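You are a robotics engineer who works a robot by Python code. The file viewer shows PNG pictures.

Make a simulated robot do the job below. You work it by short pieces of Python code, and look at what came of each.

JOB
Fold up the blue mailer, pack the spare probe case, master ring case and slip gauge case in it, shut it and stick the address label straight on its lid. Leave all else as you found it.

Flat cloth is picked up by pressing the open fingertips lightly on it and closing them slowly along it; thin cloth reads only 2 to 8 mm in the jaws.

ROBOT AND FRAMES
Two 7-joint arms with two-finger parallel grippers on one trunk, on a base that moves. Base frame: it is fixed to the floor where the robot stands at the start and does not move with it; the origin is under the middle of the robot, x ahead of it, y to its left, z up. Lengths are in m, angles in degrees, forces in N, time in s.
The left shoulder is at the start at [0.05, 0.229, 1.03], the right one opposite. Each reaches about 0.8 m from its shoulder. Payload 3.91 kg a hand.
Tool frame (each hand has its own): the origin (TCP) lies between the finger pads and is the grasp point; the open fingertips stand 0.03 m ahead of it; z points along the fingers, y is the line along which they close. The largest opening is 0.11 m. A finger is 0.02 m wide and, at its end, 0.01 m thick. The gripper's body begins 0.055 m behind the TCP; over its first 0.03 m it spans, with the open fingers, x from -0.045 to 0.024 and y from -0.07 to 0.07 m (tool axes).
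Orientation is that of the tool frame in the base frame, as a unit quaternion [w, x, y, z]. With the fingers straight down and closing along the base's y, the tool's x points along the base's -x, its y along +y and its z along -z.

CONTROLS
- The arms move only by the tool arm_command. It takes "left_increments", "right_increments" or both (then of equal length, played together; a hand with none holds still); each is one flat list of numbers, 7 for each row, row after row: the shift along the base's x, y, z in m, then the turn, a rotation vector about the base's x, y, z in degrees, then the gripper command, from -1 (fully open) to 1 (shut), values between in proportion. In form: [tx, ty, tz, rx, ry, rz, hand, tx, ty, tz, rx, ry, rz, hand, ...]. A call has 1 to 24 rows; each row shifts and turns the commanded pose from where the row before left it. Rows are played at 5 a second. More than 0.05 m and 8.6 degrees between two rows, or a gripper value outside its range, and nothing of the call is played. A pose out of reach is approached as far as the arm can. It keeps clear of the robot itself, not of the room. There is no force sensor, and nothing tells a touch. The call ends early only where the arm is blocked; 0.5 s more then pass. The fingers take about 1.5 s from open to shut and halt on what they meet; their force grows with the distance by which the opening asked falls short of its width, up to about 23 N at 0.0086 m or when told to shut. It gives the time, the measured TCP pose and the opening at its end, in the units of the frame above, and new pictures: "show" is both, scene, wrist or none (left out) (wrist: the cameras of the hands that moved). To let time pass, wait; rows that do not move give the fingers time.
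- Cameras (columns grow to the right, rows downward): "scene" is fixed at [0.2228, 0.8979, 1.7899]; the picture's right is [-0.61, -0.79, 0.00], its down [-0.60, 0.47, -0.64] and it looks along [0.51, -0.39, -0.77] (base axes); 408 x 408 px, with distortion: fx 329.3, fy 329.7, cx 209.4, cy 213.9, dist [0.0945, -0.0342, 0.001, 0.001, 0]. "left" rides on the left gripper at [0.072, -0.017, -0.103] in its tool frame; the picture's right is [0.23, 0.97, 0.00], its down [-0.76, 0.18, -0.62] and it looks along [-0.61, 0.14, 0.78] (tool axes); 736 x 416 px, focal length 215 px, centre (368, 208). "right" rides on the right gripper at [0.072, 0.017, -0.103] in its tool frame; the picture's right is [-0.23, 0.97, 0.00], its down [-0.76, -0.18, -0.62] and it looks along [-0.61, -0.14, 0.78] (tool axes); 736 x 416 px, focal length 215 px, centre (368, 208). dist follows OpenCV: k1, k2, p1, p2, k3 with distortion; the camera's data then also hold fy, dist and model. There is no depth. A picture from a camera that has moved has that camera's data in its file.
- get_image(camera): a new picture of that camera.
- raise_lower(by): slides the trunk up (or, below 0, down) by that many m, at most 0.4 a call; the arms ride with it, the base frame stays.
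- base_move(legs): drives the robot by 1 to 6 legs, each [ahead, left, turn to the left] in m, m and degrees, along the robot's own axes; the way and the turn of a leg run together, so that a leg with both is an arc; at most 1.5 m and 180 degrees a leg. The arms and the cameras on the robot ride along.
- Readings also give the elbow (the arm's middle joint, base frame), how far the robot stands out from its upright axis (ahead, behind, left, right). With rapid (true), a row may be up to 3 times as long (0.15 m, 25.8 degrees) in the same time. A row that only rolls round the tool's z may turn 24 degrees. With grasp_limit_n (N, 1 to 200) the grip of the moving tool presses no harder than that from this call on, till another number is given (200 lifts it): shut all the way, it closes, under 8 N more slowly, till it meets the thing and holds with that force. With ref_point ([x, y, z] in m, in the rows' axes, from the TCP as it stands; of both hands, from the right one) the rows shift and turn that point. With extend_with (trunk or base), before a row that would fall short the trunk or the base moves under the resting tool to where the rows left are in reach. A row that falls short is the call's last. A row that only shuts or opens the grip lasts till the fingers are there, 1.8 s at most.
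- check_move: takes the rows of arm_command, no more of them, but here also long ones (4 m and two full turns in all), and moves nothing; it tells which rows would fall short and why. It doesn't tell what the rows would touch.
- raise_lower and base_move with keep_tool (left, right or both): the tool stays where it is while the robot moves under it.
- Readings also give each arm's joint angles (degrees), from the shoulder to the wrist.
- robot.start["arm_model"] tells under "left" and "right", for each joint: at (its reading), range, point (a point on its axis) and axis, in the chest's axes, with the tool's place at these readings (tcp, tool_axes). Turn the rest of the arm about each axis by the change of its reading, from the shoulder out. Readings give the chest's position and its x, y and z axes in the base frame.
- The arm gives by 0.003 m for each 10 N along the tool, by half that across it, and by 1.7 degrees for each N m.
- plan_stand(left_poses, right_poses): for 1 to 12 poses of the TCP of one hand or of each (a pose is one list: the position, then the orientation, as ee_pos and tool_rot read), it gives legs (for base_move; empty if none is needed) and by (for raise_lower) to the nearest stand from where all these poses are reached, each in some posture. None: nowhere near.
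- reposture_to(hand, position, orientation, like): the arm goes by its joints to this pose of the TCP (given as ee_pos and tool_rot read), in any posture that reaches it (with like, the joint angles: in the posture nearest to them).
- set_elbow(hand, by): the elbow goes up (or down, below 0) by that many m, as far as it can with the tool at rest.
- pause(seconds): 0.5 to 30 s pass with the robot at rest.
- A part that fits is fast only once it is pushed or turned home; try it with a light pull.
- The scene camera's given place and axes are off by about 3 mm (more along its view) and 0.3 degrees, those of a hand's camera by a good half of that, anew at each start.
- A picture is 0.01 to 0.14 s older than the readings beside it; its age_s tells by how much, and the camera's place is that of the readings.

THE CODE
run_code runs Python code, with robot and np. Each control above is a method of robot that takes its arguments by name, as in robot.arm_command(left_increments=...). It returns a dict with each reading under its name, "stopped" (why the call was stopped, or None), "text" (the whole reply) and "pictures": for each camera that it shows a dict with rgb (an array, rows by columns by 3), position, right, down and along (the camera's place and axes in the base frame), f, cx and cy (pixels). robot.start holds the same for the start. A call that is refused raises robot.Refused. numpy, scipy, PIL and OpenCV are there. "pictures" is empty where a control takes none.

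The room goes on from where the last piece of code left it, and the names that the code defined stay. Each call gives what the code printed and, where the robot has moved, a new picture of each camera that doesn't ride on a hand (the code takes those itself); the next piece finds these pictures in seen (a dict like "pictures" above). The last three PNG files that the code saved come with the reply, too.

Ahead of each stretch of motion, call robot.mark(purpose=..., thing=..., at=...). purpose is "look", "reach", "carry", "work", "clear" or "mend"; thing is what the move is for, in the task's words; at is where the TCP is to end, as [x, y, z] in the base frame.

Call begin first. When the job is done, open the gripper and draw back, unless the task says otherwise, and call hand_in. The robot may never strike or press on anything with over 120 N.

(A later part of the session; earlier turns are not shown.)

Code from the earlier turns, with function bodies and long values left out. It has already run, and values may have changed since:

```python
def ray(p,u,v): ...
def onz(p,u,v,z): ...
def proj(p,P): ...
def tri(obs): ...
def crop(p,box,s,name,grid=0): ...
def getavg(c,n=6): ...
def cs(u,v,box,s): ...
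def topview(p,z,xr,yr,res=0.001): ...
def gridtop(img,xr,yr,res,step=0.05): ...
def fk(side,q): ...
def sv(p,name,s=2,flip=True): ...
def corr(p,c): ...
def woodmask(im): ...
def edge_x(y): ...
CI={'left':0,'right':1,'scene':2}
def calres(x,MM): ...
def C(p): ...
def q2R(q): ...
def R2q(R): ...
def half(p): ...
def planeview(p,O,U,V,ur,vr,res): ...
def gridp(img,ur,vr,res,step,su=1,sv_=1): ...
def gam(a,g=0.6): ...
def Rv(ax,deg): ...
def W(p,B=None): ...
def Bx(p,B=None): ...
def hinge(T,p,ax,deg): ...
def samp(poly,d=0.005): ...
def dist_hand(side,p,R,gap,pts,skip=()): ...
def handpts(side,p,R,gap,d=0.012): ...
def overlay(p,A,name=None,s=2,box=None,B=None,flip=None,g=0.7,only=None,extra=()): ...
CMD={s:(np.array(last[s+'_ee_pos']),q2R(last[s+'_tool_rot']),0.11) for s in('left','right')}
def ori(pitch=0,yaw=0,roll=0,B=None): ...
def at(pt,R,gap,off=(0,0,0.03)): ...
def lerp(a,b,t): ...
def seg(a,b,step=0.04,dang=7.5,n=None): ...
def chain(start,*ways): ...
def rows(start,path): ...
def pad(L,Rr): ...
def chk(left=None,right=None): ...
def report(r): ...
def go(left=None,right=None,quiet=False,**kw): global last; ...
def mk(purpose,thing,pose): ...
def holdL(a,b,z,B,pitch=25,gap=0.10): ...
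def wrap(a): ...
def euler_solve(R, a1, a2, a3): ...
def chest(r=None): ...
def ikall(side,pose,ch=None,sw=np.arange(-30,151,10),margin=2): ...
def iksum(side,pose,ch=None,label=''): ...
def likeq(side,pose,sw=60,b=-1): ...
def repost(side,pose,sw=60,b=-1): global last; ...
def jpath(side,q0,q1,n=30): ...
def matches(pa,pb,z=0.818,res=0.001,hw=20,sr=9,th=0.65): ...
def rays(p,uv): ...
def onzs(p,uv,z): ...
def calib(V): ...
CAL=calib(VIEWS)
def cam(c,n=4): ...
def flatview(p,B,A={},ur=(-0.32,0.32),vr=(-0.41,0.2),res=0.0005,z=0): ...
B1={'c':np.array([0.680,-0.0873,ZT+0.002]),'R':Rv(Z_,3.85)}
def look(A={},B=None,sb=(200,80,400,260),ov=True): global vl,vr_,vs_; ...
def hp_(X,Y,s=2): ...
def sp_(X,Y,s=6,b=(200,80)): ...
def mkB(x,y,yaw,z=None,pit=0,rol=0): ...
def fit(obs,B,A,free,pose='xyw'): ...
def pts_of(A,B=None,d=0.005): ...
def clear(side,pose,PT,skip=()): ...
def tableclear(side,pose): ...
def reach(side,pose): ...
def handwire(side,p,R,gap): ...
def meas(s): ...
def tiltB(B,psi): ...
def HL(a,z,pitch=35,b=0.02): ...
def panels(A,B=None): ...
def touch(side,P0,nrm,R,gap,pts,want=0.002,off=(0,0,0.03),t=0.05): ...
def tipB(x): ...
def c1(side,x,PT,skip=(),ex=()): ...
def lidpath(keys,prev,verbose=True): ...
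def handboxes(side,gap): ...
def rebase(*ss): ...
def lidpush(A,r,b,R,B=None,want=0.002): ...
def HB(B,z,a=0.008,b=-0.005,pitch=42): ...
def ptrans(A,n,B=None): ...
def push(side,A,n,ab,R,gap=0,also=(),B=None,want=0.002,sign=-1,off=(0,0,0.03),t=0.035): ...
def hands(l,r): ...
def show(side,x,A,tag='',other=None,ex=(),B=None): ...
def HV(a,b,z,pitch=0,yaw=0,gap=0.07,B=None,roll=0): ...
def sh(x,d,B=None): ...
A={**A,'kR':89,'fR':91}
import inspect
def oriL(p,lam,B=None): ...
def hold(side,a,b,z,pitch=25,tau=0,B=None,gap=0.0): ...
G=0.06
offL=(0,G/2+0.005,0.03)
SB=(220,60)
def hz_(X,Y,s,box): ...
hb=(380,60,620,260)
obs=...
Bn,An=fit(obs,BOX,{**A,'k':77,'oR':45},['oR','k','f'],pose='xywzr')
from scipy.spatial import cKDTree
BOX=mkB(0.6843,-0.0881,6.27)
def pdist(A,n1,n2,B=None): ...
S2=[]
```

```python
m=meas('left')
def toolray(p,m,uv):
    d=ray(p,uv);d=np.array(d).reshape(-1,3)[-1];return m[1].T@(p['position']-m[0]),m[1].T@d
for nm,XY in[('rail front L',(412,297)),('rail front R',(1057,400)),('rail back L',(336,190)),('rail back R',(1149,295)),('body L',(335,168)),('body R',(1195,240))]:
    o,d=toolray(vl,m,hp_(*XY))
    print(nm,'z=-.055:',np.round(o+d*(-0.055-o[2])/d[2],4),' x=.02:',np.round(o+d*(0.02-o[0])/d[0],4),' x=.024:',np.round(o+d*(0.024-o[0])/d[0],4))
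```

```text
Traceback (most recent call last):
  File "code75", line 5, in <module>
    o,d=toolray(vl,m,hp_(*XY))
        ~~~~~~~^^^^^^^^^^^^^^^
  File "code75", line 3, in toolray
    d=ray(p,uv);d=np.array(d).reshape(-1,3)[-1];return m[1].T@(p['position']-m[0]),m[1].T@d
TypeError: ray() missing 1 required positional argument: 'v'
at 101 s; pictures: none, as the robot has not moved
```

```python
def toolray(p,m,uv):
    d=np.array(ray(p,*uv)).reshape(-1,3)[-1];return m[1].T@(p['position']-m[0]),m[1].T@d
for nm,XY in[('rail front L',(412,297)),('rail front R',(1057,400)),('rail back L',(336,190)),('rail back R',(1149,295)),('body L',(335,168)),('body R',(1195,240))]:
    o,d=toolray(vl,m,hp_(*XY))
    print(nm,'z=-.055:',np.round(o+d*(-0.055-o[2])/d[2],4),' x=.02:',np.round(o+d*(0.02-o[0])/d[0],4),' x=.024:',np.round(o+d*(0.024-o[0])/d[0],4))
```

```text
rail front L z=-.055: [ 0.0206  0.0581 -0.055 ]  x=.02: [ 0.02    0.059  -0.0544]  x=.024: [ 0.024   0.0533 -0.0582]
rail front R z=-.055: [ 0.0205 -0.056  -0.055 ]  x=.02: [ 0.02   -0.0564 -0.0545]  x=.024: [ 0.024  -0.0535 -0.0583]
rail back L z=-.055: [-0.0138  0.1075 -0.055 ]  x=.02: [ 0.02    0.0592 -0.0744]  x=.024: [ 0.024   0.0535 -0.0767]
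rail back R z=-.055: [-0.0122 -0.0793 -0.055 ]  x=.02: [ 0.02   -0.0562 -0.0738]  x=.024: [ 0.024  -0.0533 -0.0762]
body L z=-.055: [-0.0249  0.1182 -0.055 ]  x=.02: [ 0.02    0.0564 -0.0779]  x=.024: [ 0.024   0.0509 -0.0799]
body R z=-.055: [-0.0368 -0.0964 -0.055 ]  x=.02: [ 0.02   -0.0559 -0.0808]  x=.024: [ 0.024  -0.0531 -0.0826]
at 101 s; pictures: none, as the robot has not moved
```

```python
_hb=handboxes
def handboxes(side,gap):
    h=_hb(side,gap);h['body']=([-.024,-.060,-.108],[.024,.060,-.055]);return h
l8=hold('left',0.022,0.025,-0.009,25,13.5,B=B1)
show('left',(l8[0]+meas('left')[0]-CMD['left'][0],l8[1],0),A,ex=('base',))
mid=lerp(S2[1],S2[2],0.33)
Rp=chain(CMD['right'],(S2[0],0.012),(S2[1],0.012),(mid,0.012))
Lp=seg(CMD['left'],l8,n=3)
mk('work','blue mailer: raise the right side wall',Rp[-1])
go(left=Lp,right=Rp)
look({**A,'oR':65},BOX)
```

```text
[0.022 0.015 0.004] g0.000 | fing k:fin+ 39 | body lid:body -8 | rch 0.52 tbl -0.000 hand 0.202
left [ 0.7111 -0.0581  0.8547] err mm [ 3.8 -1.3  9.9] deg [-0.7 -0.7  0.2] gap 0.0001 q [60.6, 19.2, -72.2, 72.7, 88.7, -78.6, -44.6] elb [0.514, 0.2127, 1.0369]
right [ 0.6254 -0.2991  0.8771] err mm [-0.6 -0.9  1.9] deg [-0.  -0.2  0. ] gap 0.0593 q [-25.8, 21.3, -3.1, 139.2, 16.2, -58.1, 30.1] elb [0.2307, -0.4834, 0.9098]
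t 102.9 chest [0.24, -0.1392, 1.1797] stopped None
at 103 s; pictures: scene, a.png, b.png, c.png
```

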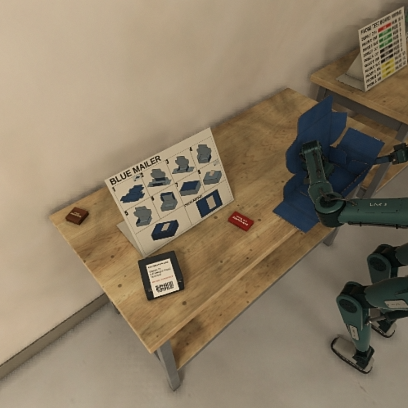

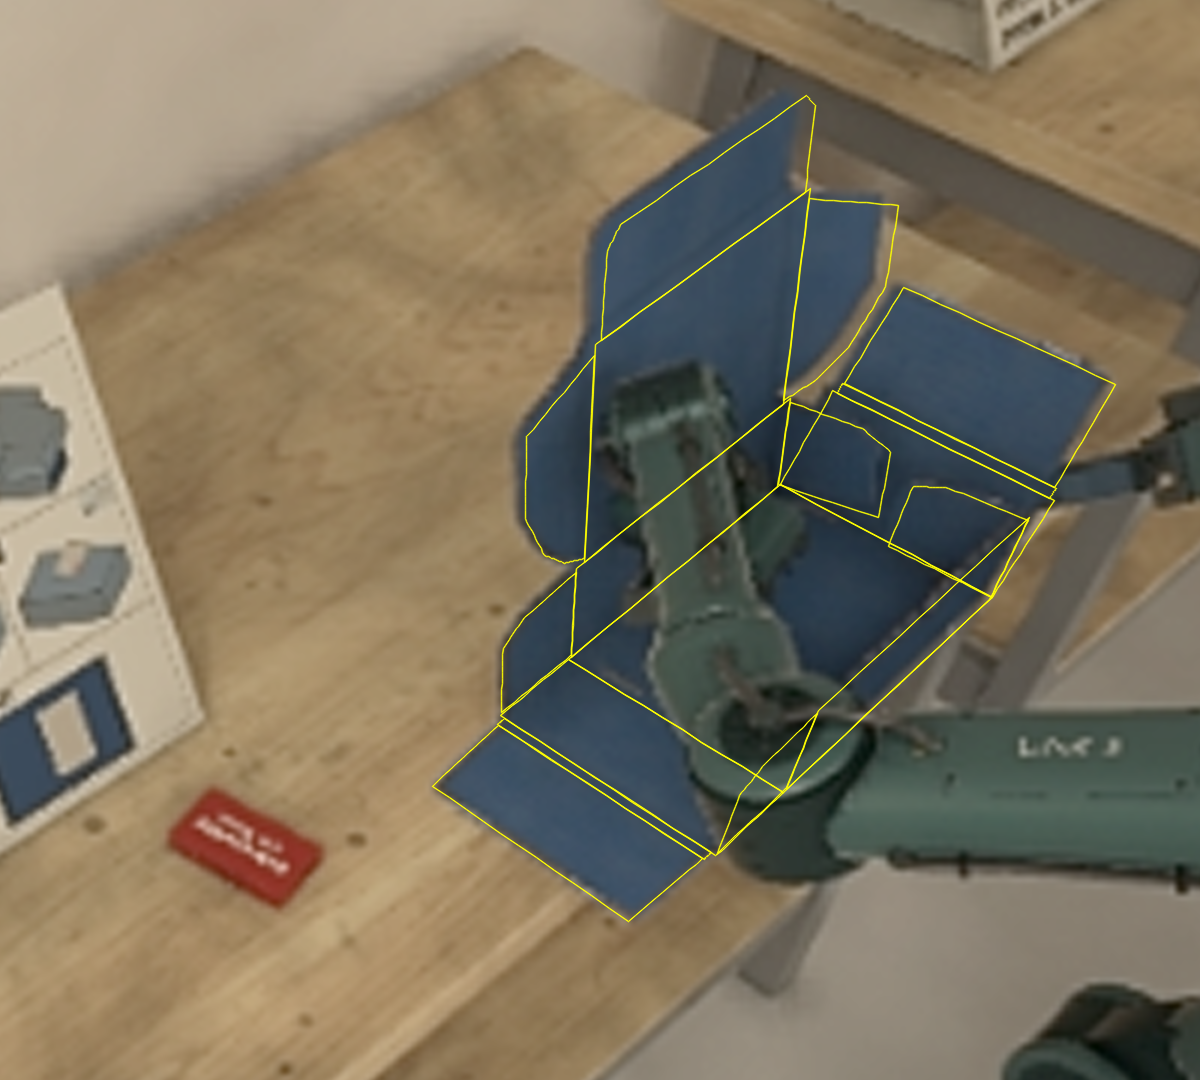

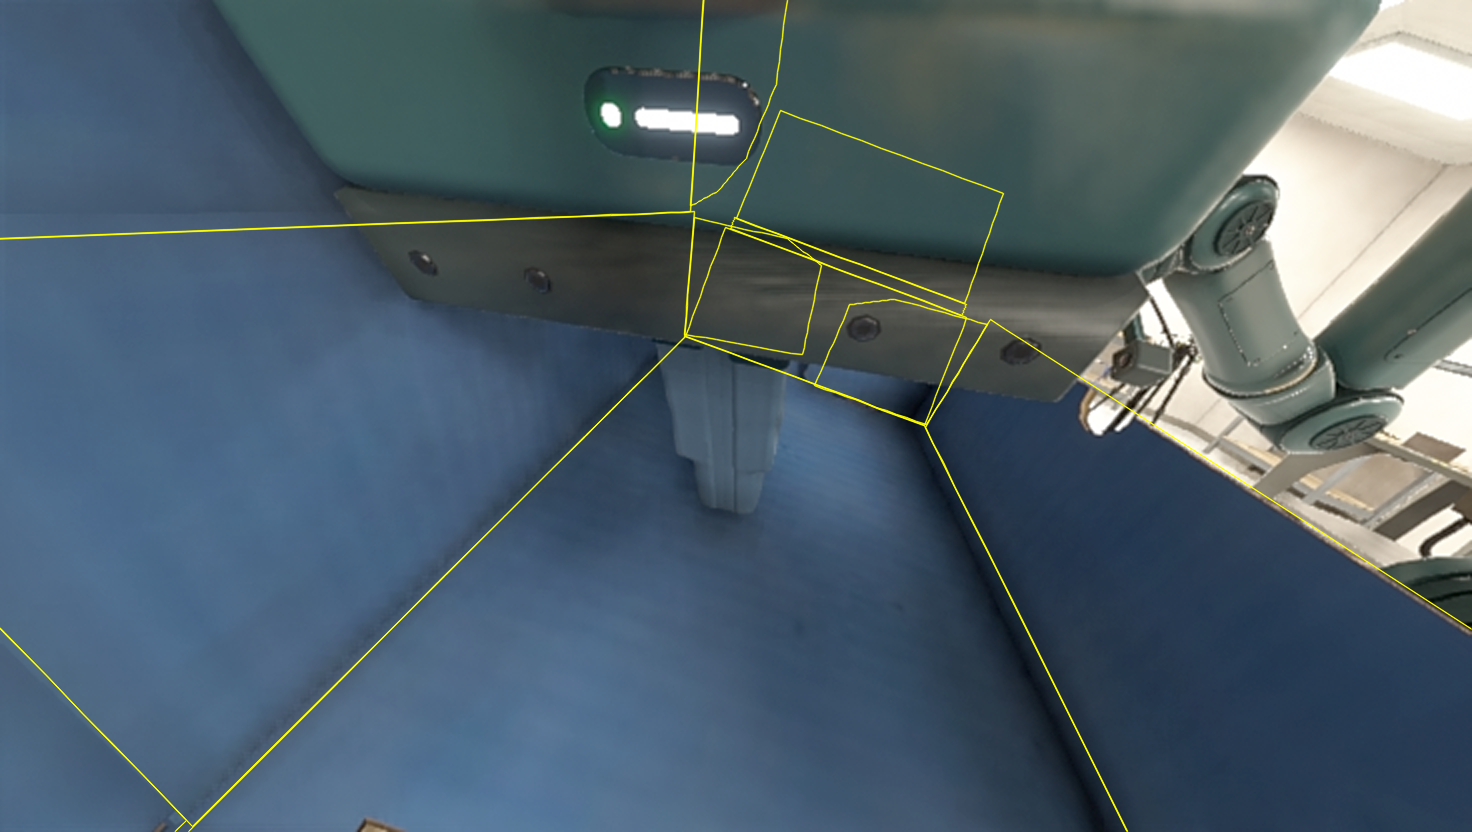

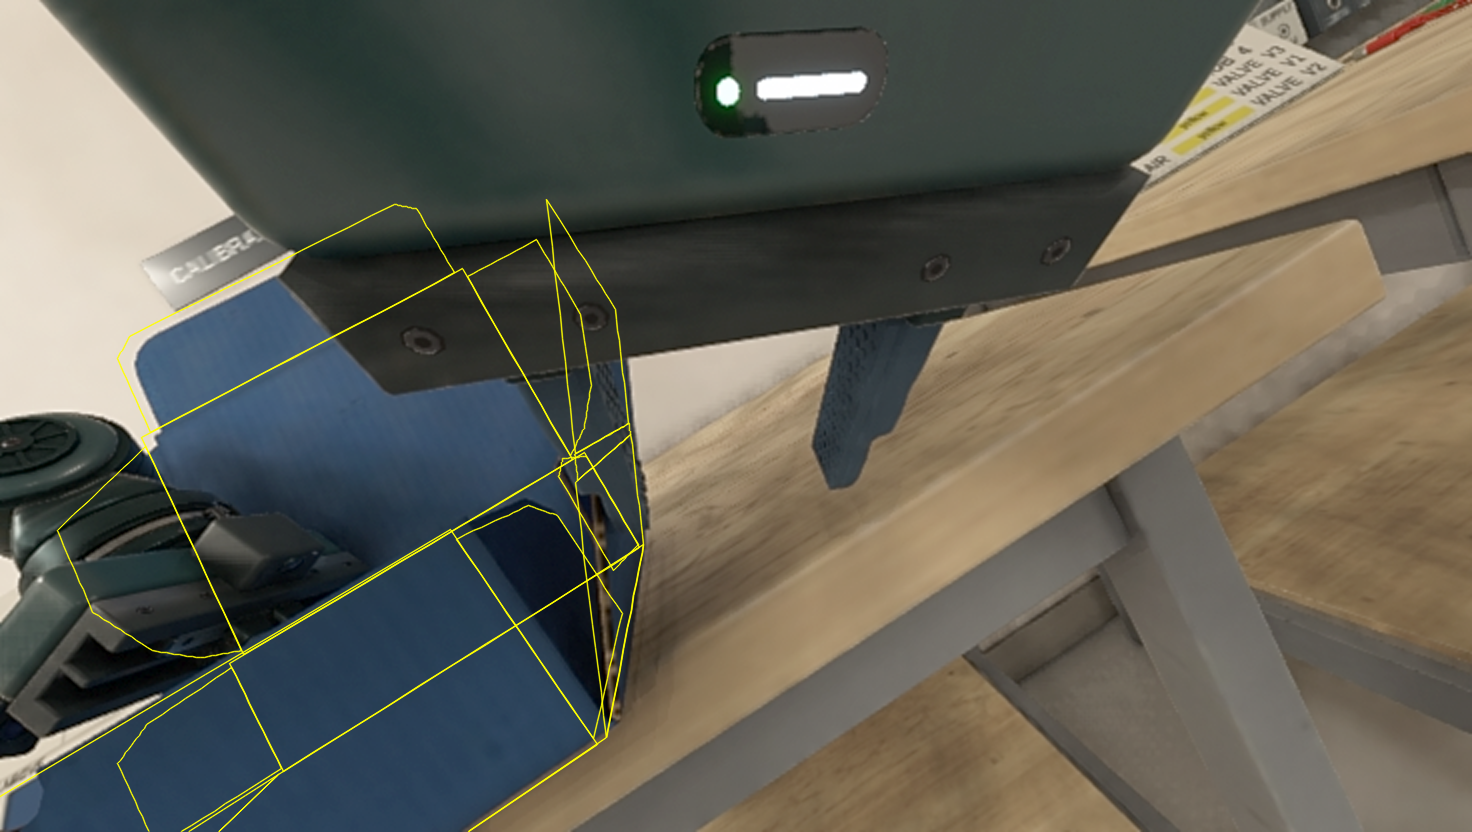

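```python
BOX=mkB(0.6858,-0.0878,6.6);A.update(k=77.3)
S2=[]
for th,p,lam,ins in[(76,45,27,0.028),(89,38,34,0.036)]:
    AA={**A,'oR':th}
    x,part=push('right',AA,'oR',(-0.0825+ins,-0.184),oriL(p,lam),G,also=('sR','iR'),off=offL,t=0.05,want=0.0012);S2.append(x)
Rp=chain(CMD['right'],(S2[0],0.012),(S2[1],0.010))
go(right=Rp);A['oR']=89
look(A,BOX)
```

```text
left [ 0.7131 -0.0558  0.854 ] err mm [5.8 1.  9.2] deg [-0.3 -0.8  0.2] gap 0.0001 q [60.8, 19.3, -72.2, 72.7, 88.5, -78.8, -44.5] elb [0.5081, 0.2149, 1.0413]
right [ 0.642  -0.2732  0.8815] err mm [ 0.3 -1.4  0.3] deg [ 0.  -0.2  0.2] gap 0.0593 q [-15.7, 24.4, -2.2, 133.6, 37.4, -65.6, 32.6] elb [0.2819, -0.4911, 0.9018]
t 104.1 chest [0.24, -0.139, 1.1797] stopped None
at 104 s; pictures: scene, a.png, b.png, c.png
```

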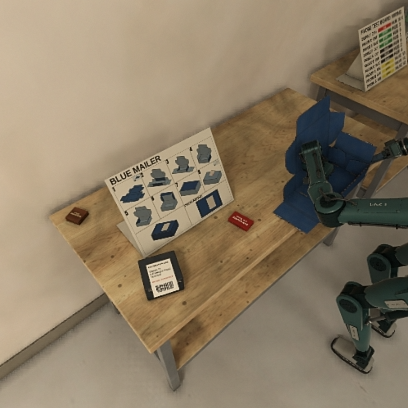

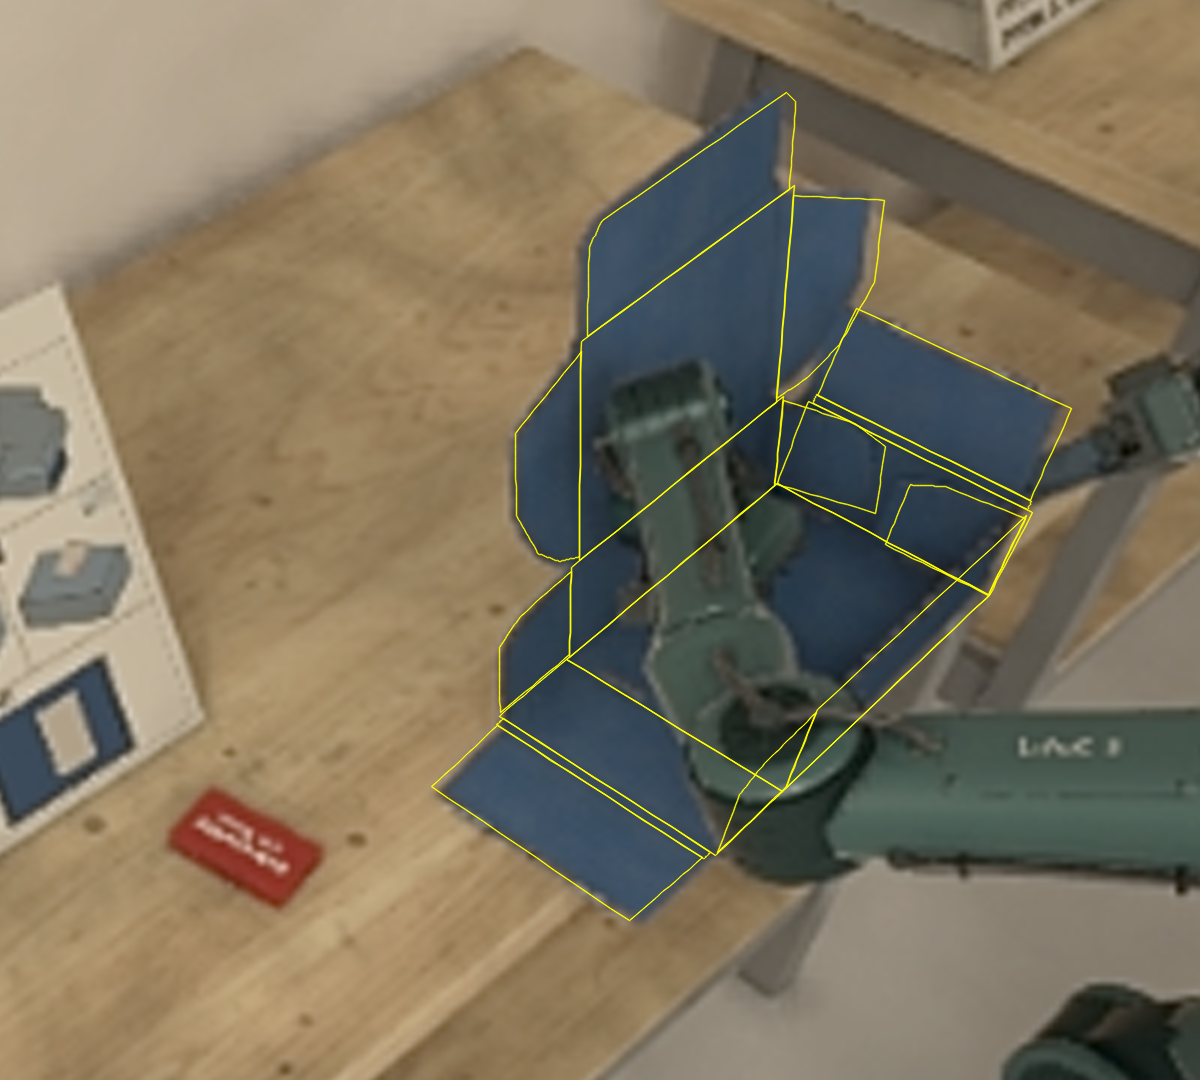

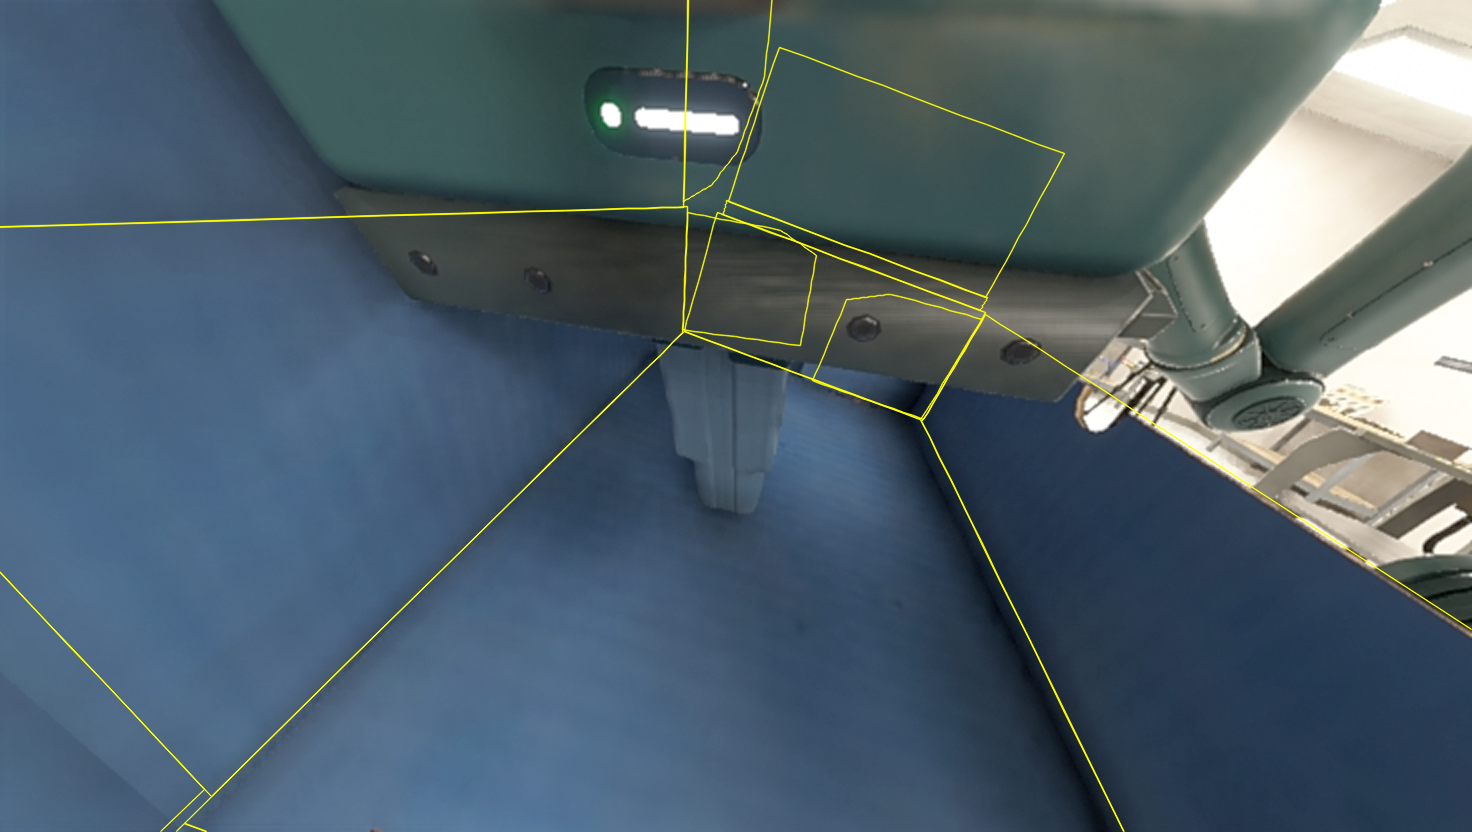

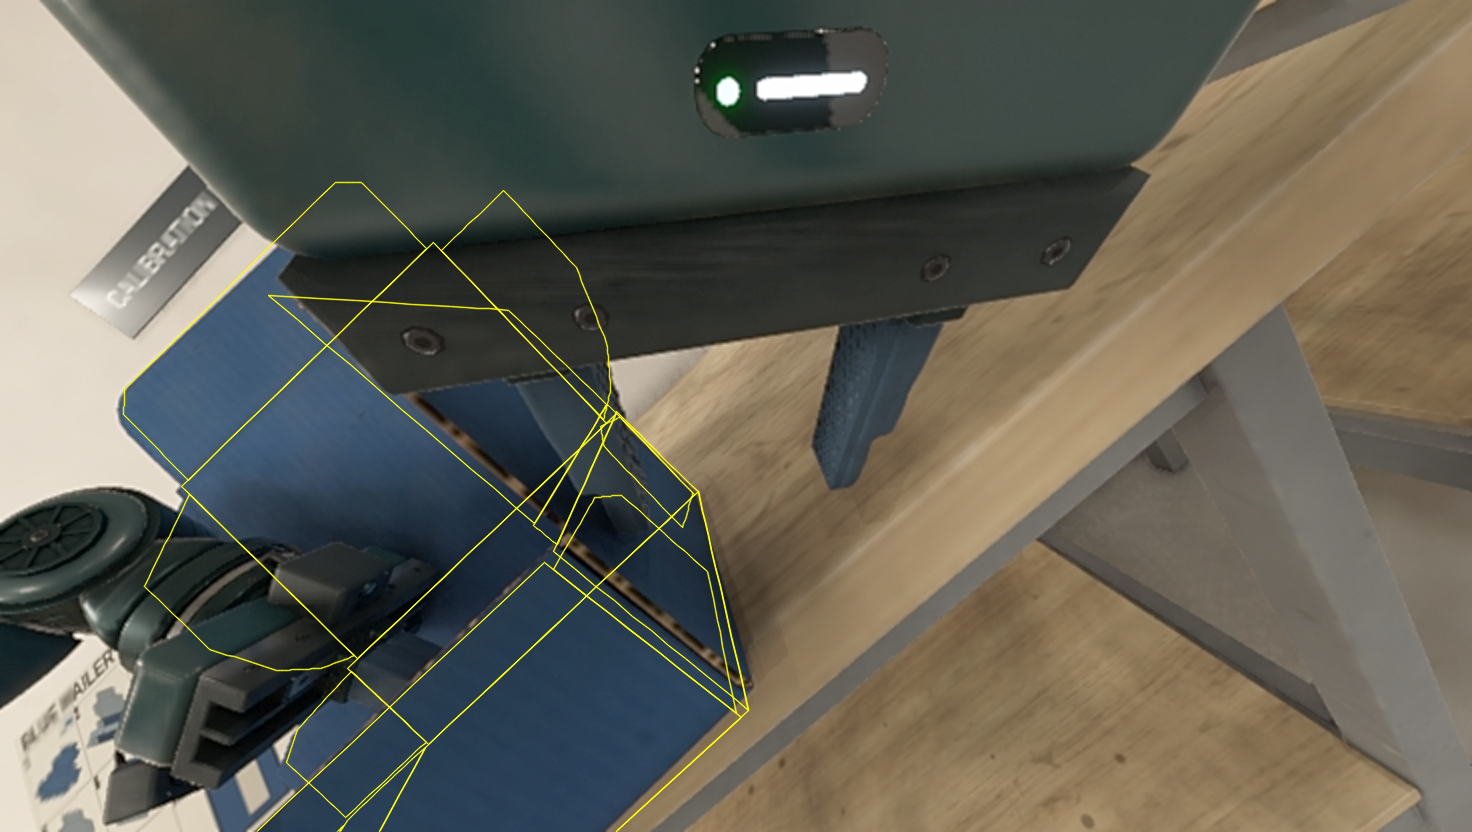

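```python
overlay(vs_,None,'a.png',6,(200,80,400,260))
hb=(330,10,560,240)
overlay(vr_,None,'c.png',5,hb,flip=2)
overlay(vl,None,'b.png',2,None,flip=2)
```

```text
at 104 s; pictures: a.png, c.png, b.png
```

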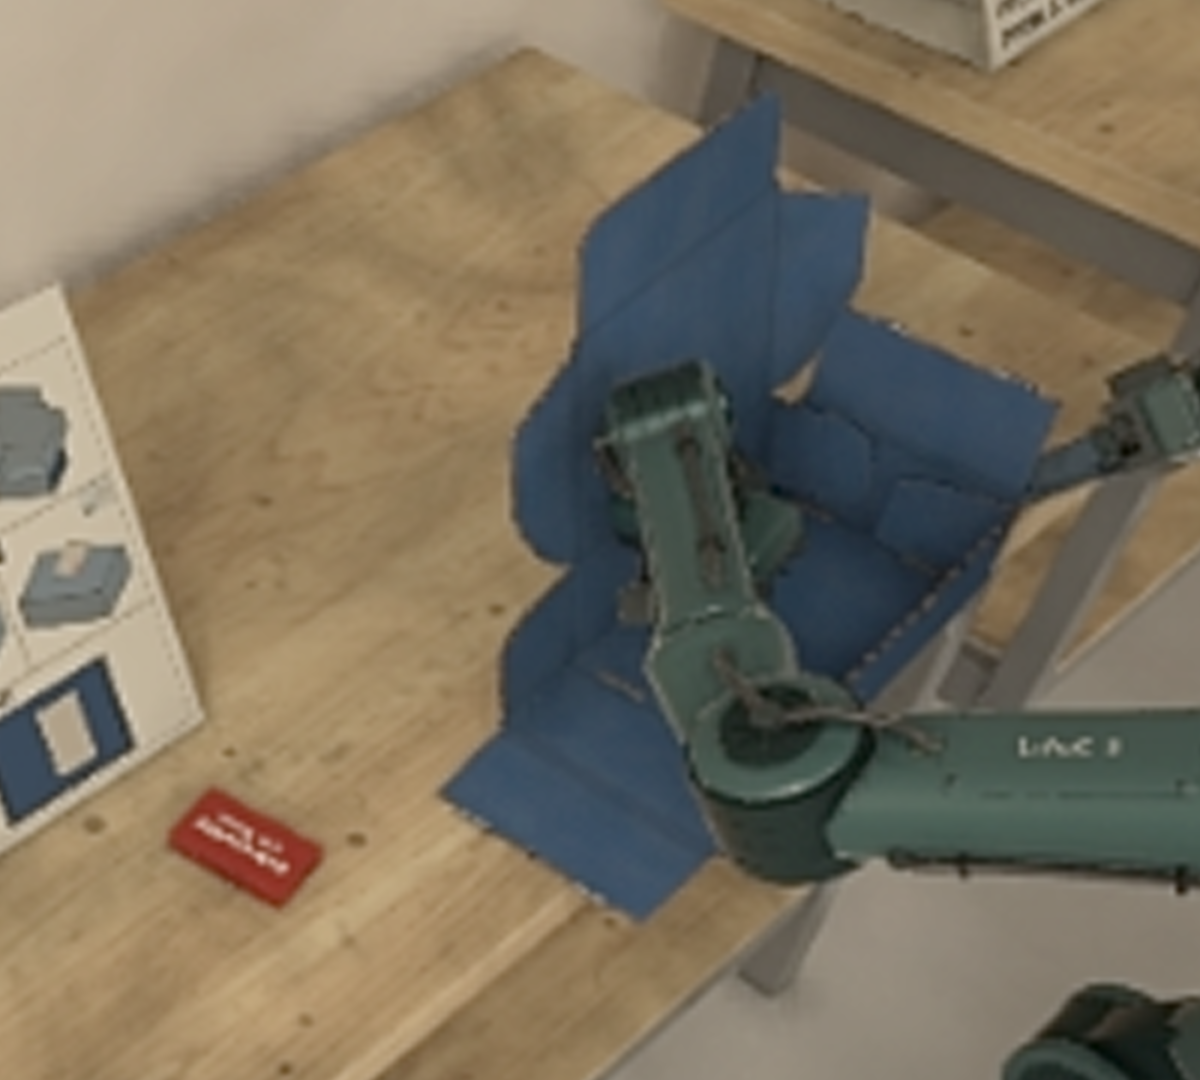

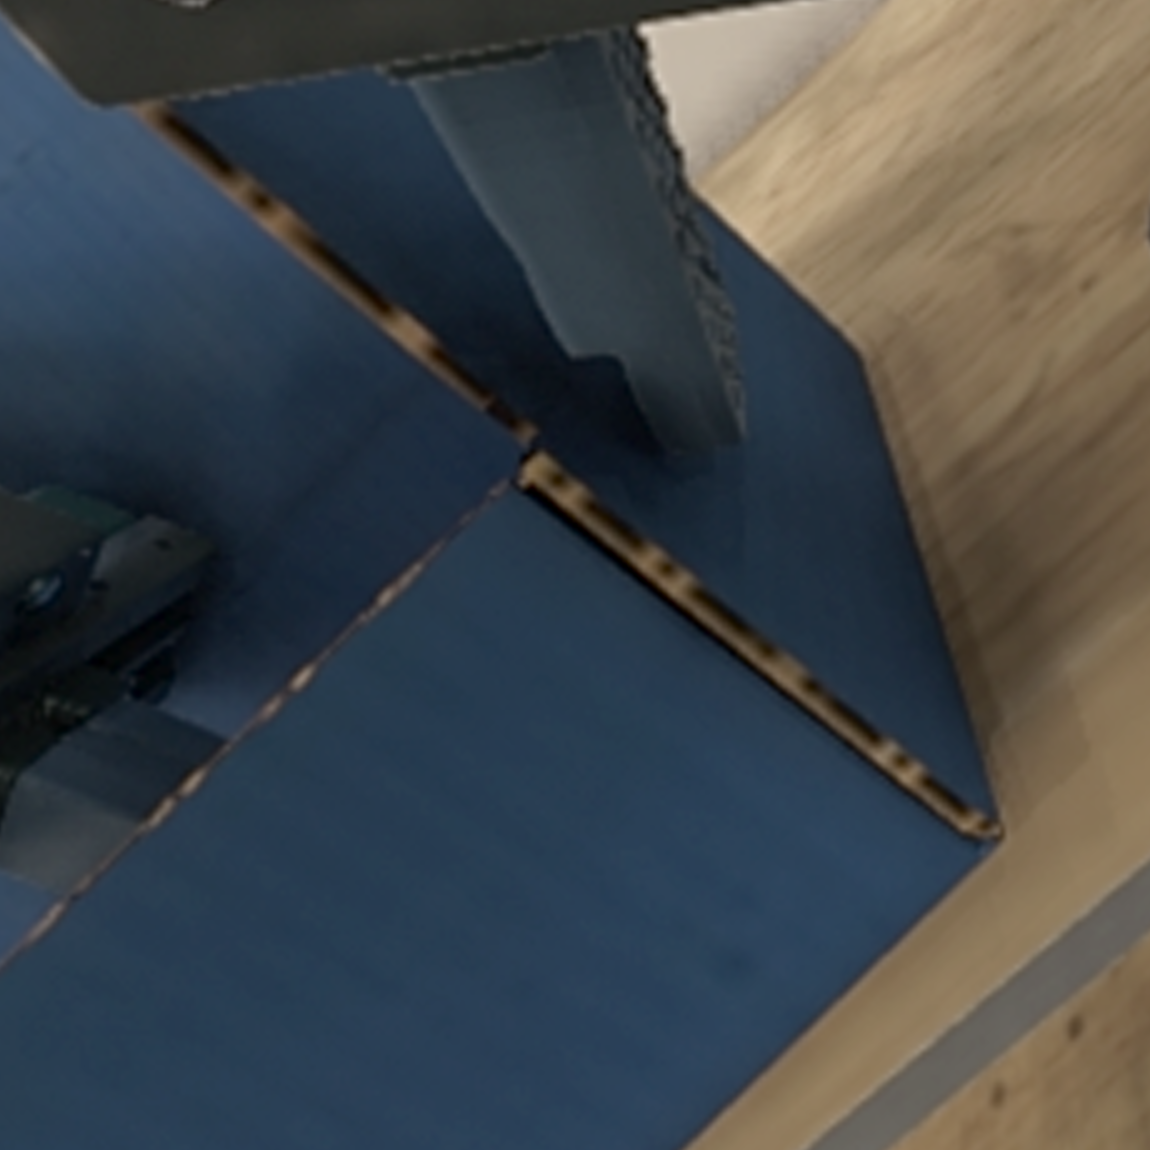

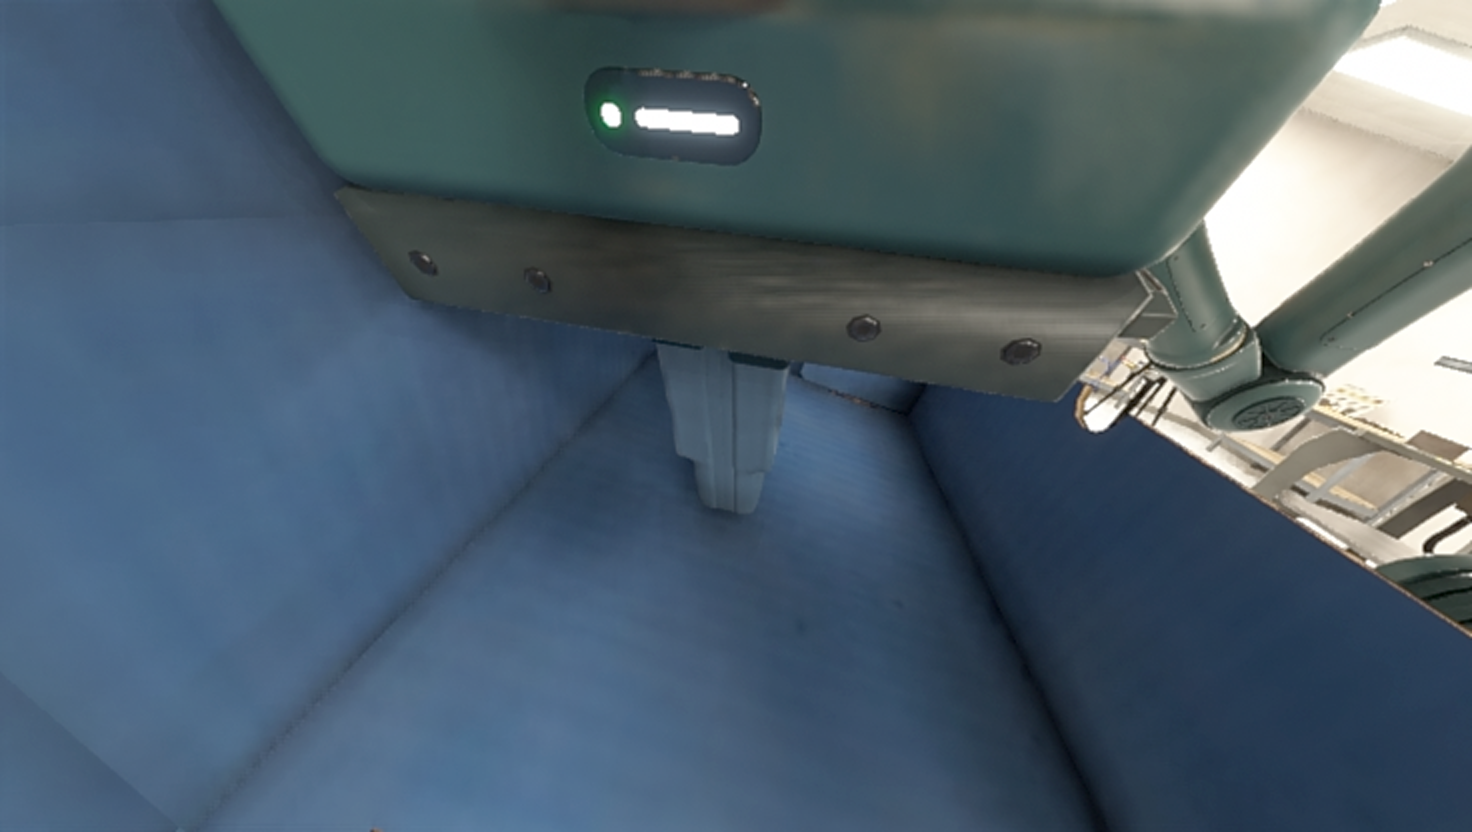

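```python
obs=[(vs_,'iL',2,sp_(440,794)),(vs_,'iL',3,sp_(641,923)),(vs_,'iR',2,sp_(848,308)),(vs_,'iR',3,sp_(1061,402)),(vs_,'dR',4,sp_(869,197)),
 (vr_,'base',0,hz_(993,830,5,hb)),(vr_,'base',1,hz_(855,352,5,hb)),(vr_,'oR',3,hz_(532,468,5,hb)),
 (vl,'base',(1,2),hp_(440,575)),(vl,'base',(1,2),hp_(240,792)),(vl,'base',(0,3),hp_(960,520)),(vl,'base',(0,3),hp_(1100,820))]
Bn,An=fit(obs,BOX,A,['oR','k'])
BOX=Bn;A.update(k=An['k'],oR=An['oR'])
offI=lambda g:(0,g/2,0.03)
def tipI(x): 
    q=Bx(x[0]+x[1]@np.array(offI(x[2])));r=Bx(x[0]+x[1]@np.array([0,-x[2]/2,0.03]));return 'L(a %.3f u %.3f z %.3f) R(u %.3f z %.3f)'%(q[0],q[1]+.126,q[2],r[1]+.126,r[2])
print(tipI(CMD['right']),tipI(meas('right')))
def curl(a,u,z,p,lam,g,B=None): return at(W([a,u-0.126,z],B),oriL(p,lam,B),g,offI(g))
C=[(curl(-0.052,-0.008,0.080,33,35,.06),(89,2,2)),
   (curl(-0.050,0.003,0.099,28,35,.06),(89,10,10)),
   (curl(-0.047,0.018,0.107,22,35,.06),(87,22,20)),
   (curl(-0.044,0.034,0.104,17,33,.06),(84,33,30)),
   (curl(-0.042,0.046,0.094,13,28,.06),(84,40,38)),
   (curl(-0.040,0.052,0.079,10,19,.06),(86,47,45)),
   (curl(-0.040,0.054,0.062,8,9,.06),(86,56,54)),
   (curl(-0.040,0.047,0.044,6,2,.052),(87,67,66))]
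l9=hold('left',0.022,0.025,-0.009,25,2,B=B1)
for x,(o,s,i) in C:
    show('right',x,{**A,'k':80,'oR':o,'sR':s,'iR':i},tipI(x),other=l9)
chk(right=chain(CMD['right'],*[c[0] for c in C]))
look(A,BOX)
```

```text
{'x': 0.6878, 'y': -0.087, 'w': 8.7968, 'oR': 90.0456, 'k': 77.4276} res [0.4, 0.7, 1.2, 0.3, 0.1, 0.4, 0.8, 2.4, 0.3, 1.1, 2.2, 9.3]
L(a -0.054 u -0.012 z 0.055) R(u -0.062 z 0.021) L(a -0.054 u -0.014 z 0.055) R(u -0.063 z 0.022)
L(a -0.052 u -0.008 z 0.080) R(u -0.057 z 0.046) [-0.052 -0.159  0.063] g0.060 | fing iR:tip+ -2 | body iR:body 34 | rch 0.28 tbl 0.037 hand 0.143
L(a -0.050 u 0.003 z 0.099) R(u -0.046 z 0.065) [-0.05  -0.148  0.082] g0.060 | fing iR:tip+ -2 | body iR:body 50 | rch 0.28 tbl 0.057 hand 0.133
L(a -0.047 u 0.018 z 0.107) R(u -0.031 z 0.073) [-0.047 -0.133  0.09 ] g0.060 | fing iR:tip+ -2 | body iR:body 66 | rch 0.30 tbl 0.066 hand 0.118
L(a -0.044 u 0.034 z 0.104) R(u -0.016 z 0.071) [-0.044 -0.117  0.088] g0.060 | fing iR:tip+ -3 | body sR:body 74 | rch 0.31 tbl 0.065 hand 0.101
L(a -0.042 u 0.046 z 0.094) R(u -0.007 z 0.066) [-0.042 -0.106  0.08 ] g0.060 | fing iR:tip+ -2 | body sR:body 67 | rch 0.33 tbl 0.061 hand 0.087
L(a -0.040 u 0.052 z 0.079) R(u -0.005 z 0.059) [-0.04  -0.102  0.069] g0.060 | fing iR:tip+ -2 | body iR:body 62 | rch 0.34 tbl 0.057 hand 0.079
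L(a -0.040 u 0.054 z 0.062) R(u -0.005 z 0.053) [-0.04  -0.102  0.057] g0.060 | fing iR:tip+ -1 | body iR:body 56 | rch 0.35 tbl 0.052 hand 0.077
L(a -0.040 u 0.047 z 0.044) R(u -0.005 z 0.042) [-0.04  -0.105  0.043] g0.052 | fing oR:fin- 2 | body iR:body 47 | rch 0.37 tbl 0.043 hand 0.072
every row is in reach
Traceback (most recent call last):
  File "code80", line 23, in <module>
    look(A,BOX)
    ~~~~^^^^^^^
  File "code20", line 7, in look
    vs_=cam('scene',8);vl=cam('left');vr_=cam('right')
  File "code18", line 5, in cam
    p=getavg(c,n);p['cam']=c;half(p);return C(p)
                                            ~^^^
TypeError: 'list' object is not callable
at 104 s; pictures: scene
```

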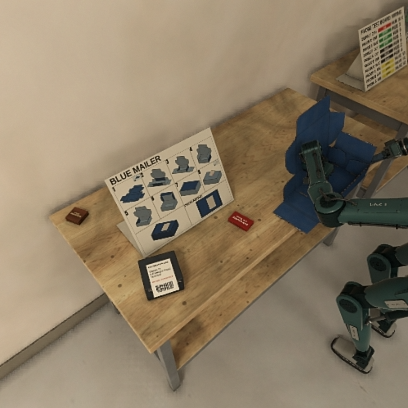

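```python
CURL=C
import linecache
def C(p): return corr(p,CAL[6*CI[p['cam']]:][:6])
_=cam('scene',1)
Rp=chain(CMD['right'],*[(c[0],0.013) for c in CURL[:6]])
Lp=[CMD['left']]*3+seg(CMD['left'],l9,n=5)
mk('work','blue mailer: roll the right side wall over the ears',Rp[-1])
go(left=Lp,right=Rp);A.update(k=80,oR=86,sR=47,iR=45)
print(tipI(meas('right')))
look(A,BOX)
```

```text
left [ 0.7037 -0.055   0.8542] err mm [2.6 2.2 8.5] deg [-0.1 -0.6  0.2] gap 0.0001 q [58.9, 24.8, -73.5, 85.6, 78.8, -71.0, -39.2] elb [0.4915, 0.2388, 1.0341]
right [ 0.66   -0.2051  0.9242] err mm [-0.3 -0.6  3.7] deg [ 0.1 -0.2 -0. ] gap 0.0594 q [28.5, 29.2, -31.0, 120.7, 52.1, -102.5, 52.3] elb [0.4877, -0.4788, 0.9453]
t 107.0 chest [0.2395, -0.1385, 1.1797] stopped None
L(a -0.040 u 0.051 z 0.083) R(u -0.005 z 0.063)
at 107 s; pictures: scene, a.png, b.png, c.png
```

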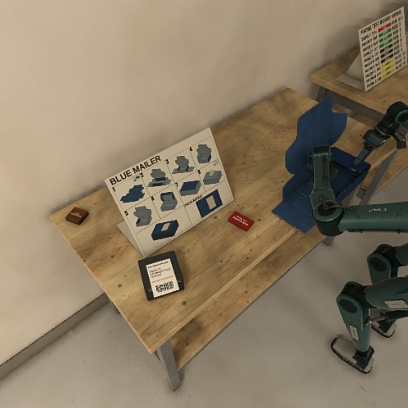

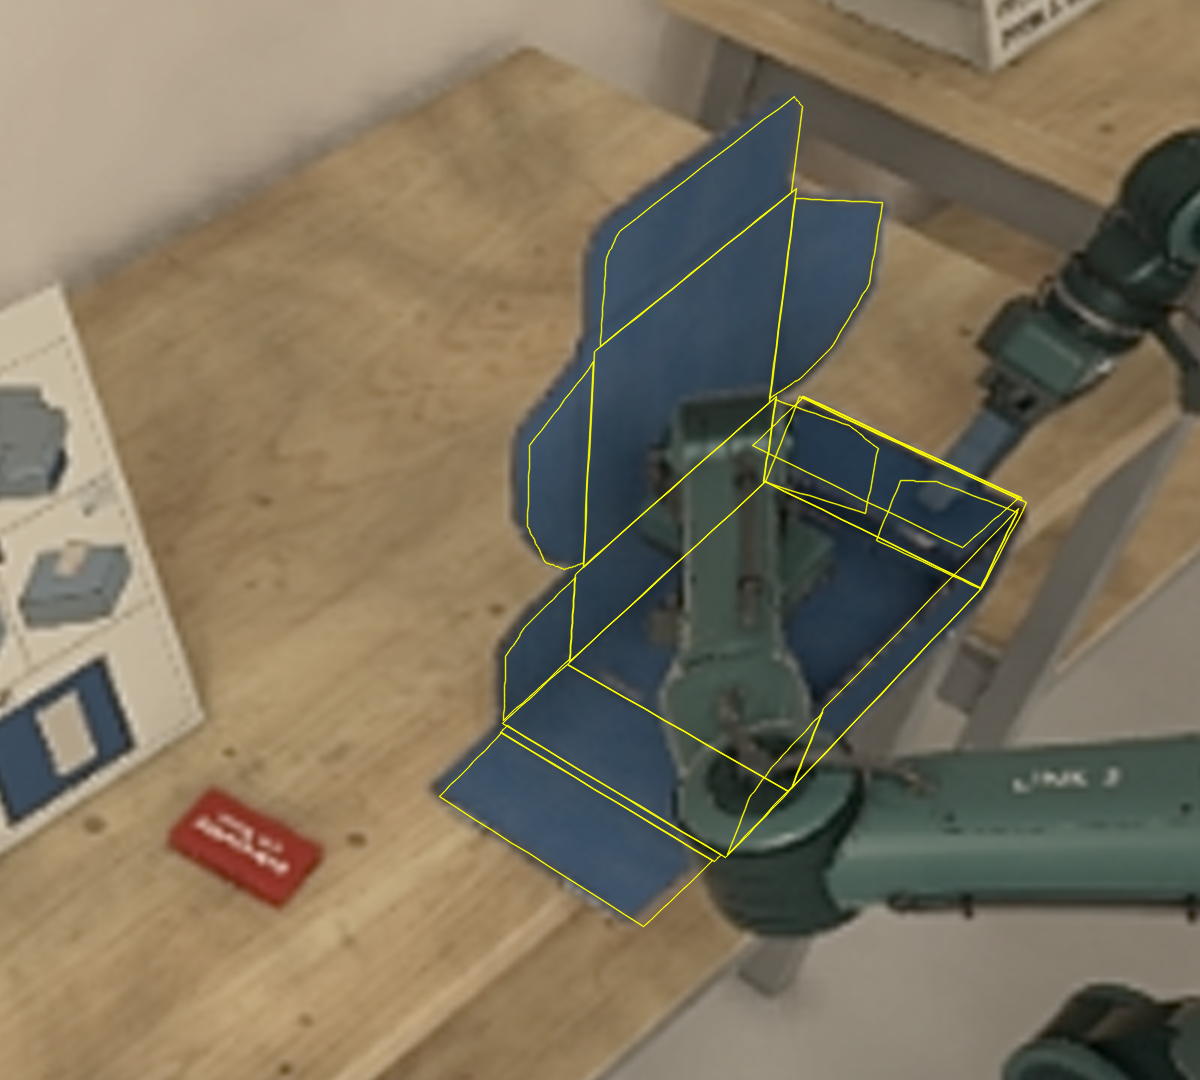

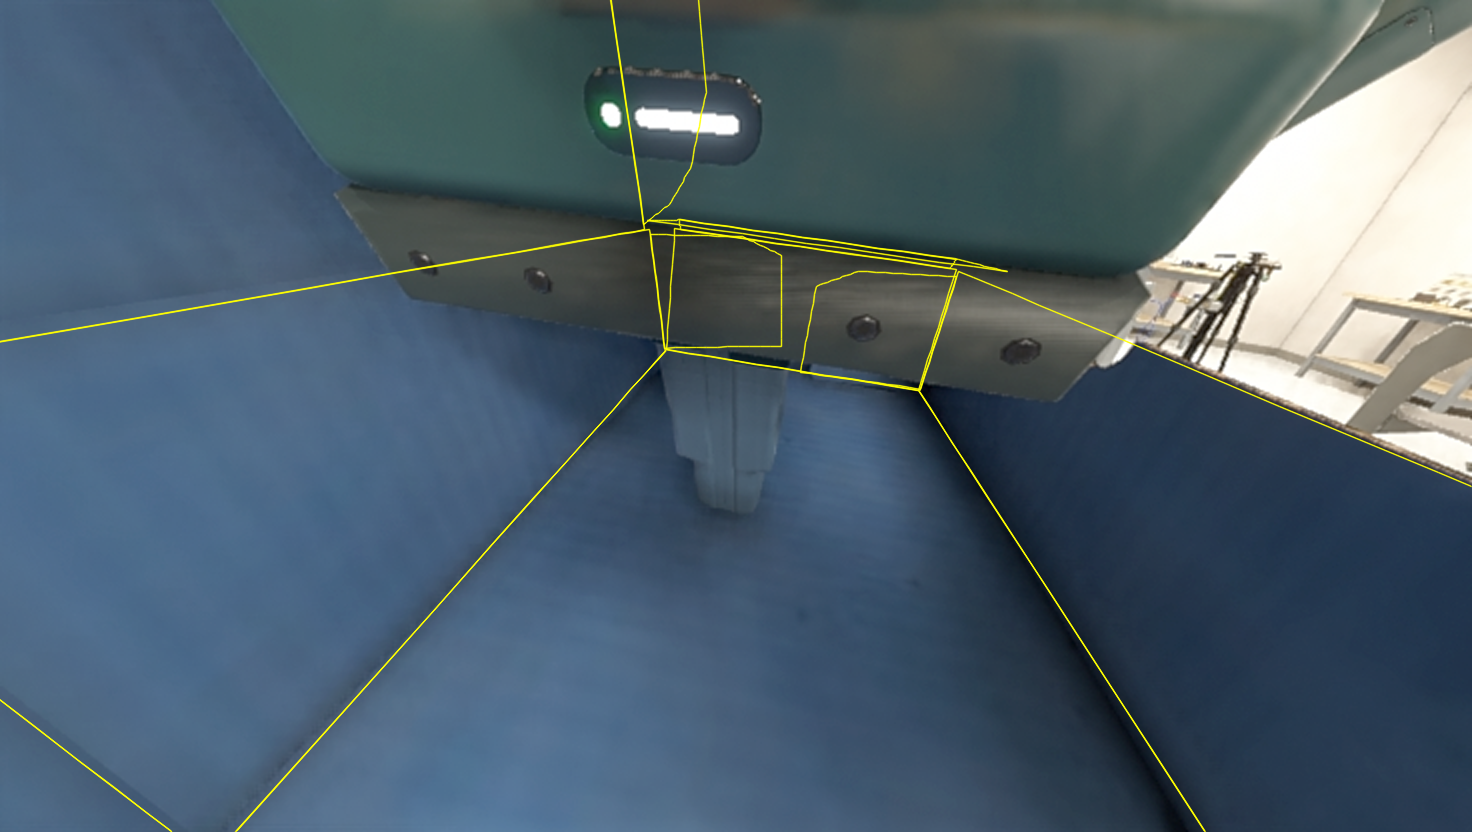

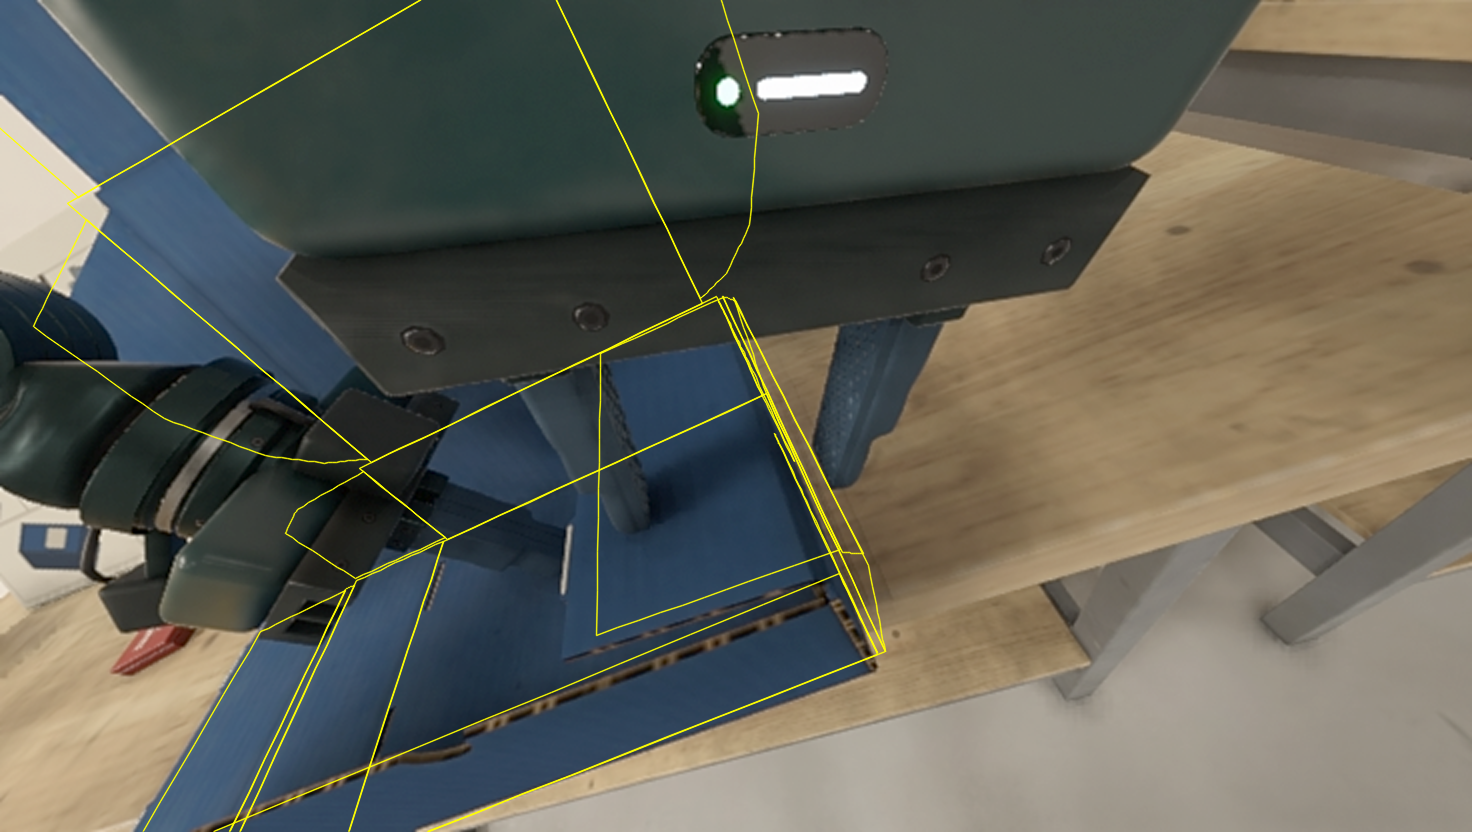

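```python
overlay(vs_,None,'a.png',6,(200,80,400,260))
hb=(270,30,560,260)
overlay(vr_,None,'c.png',5,hb,flip=2)
```

```text
at 107 s; pictures: a.png, c.png
```

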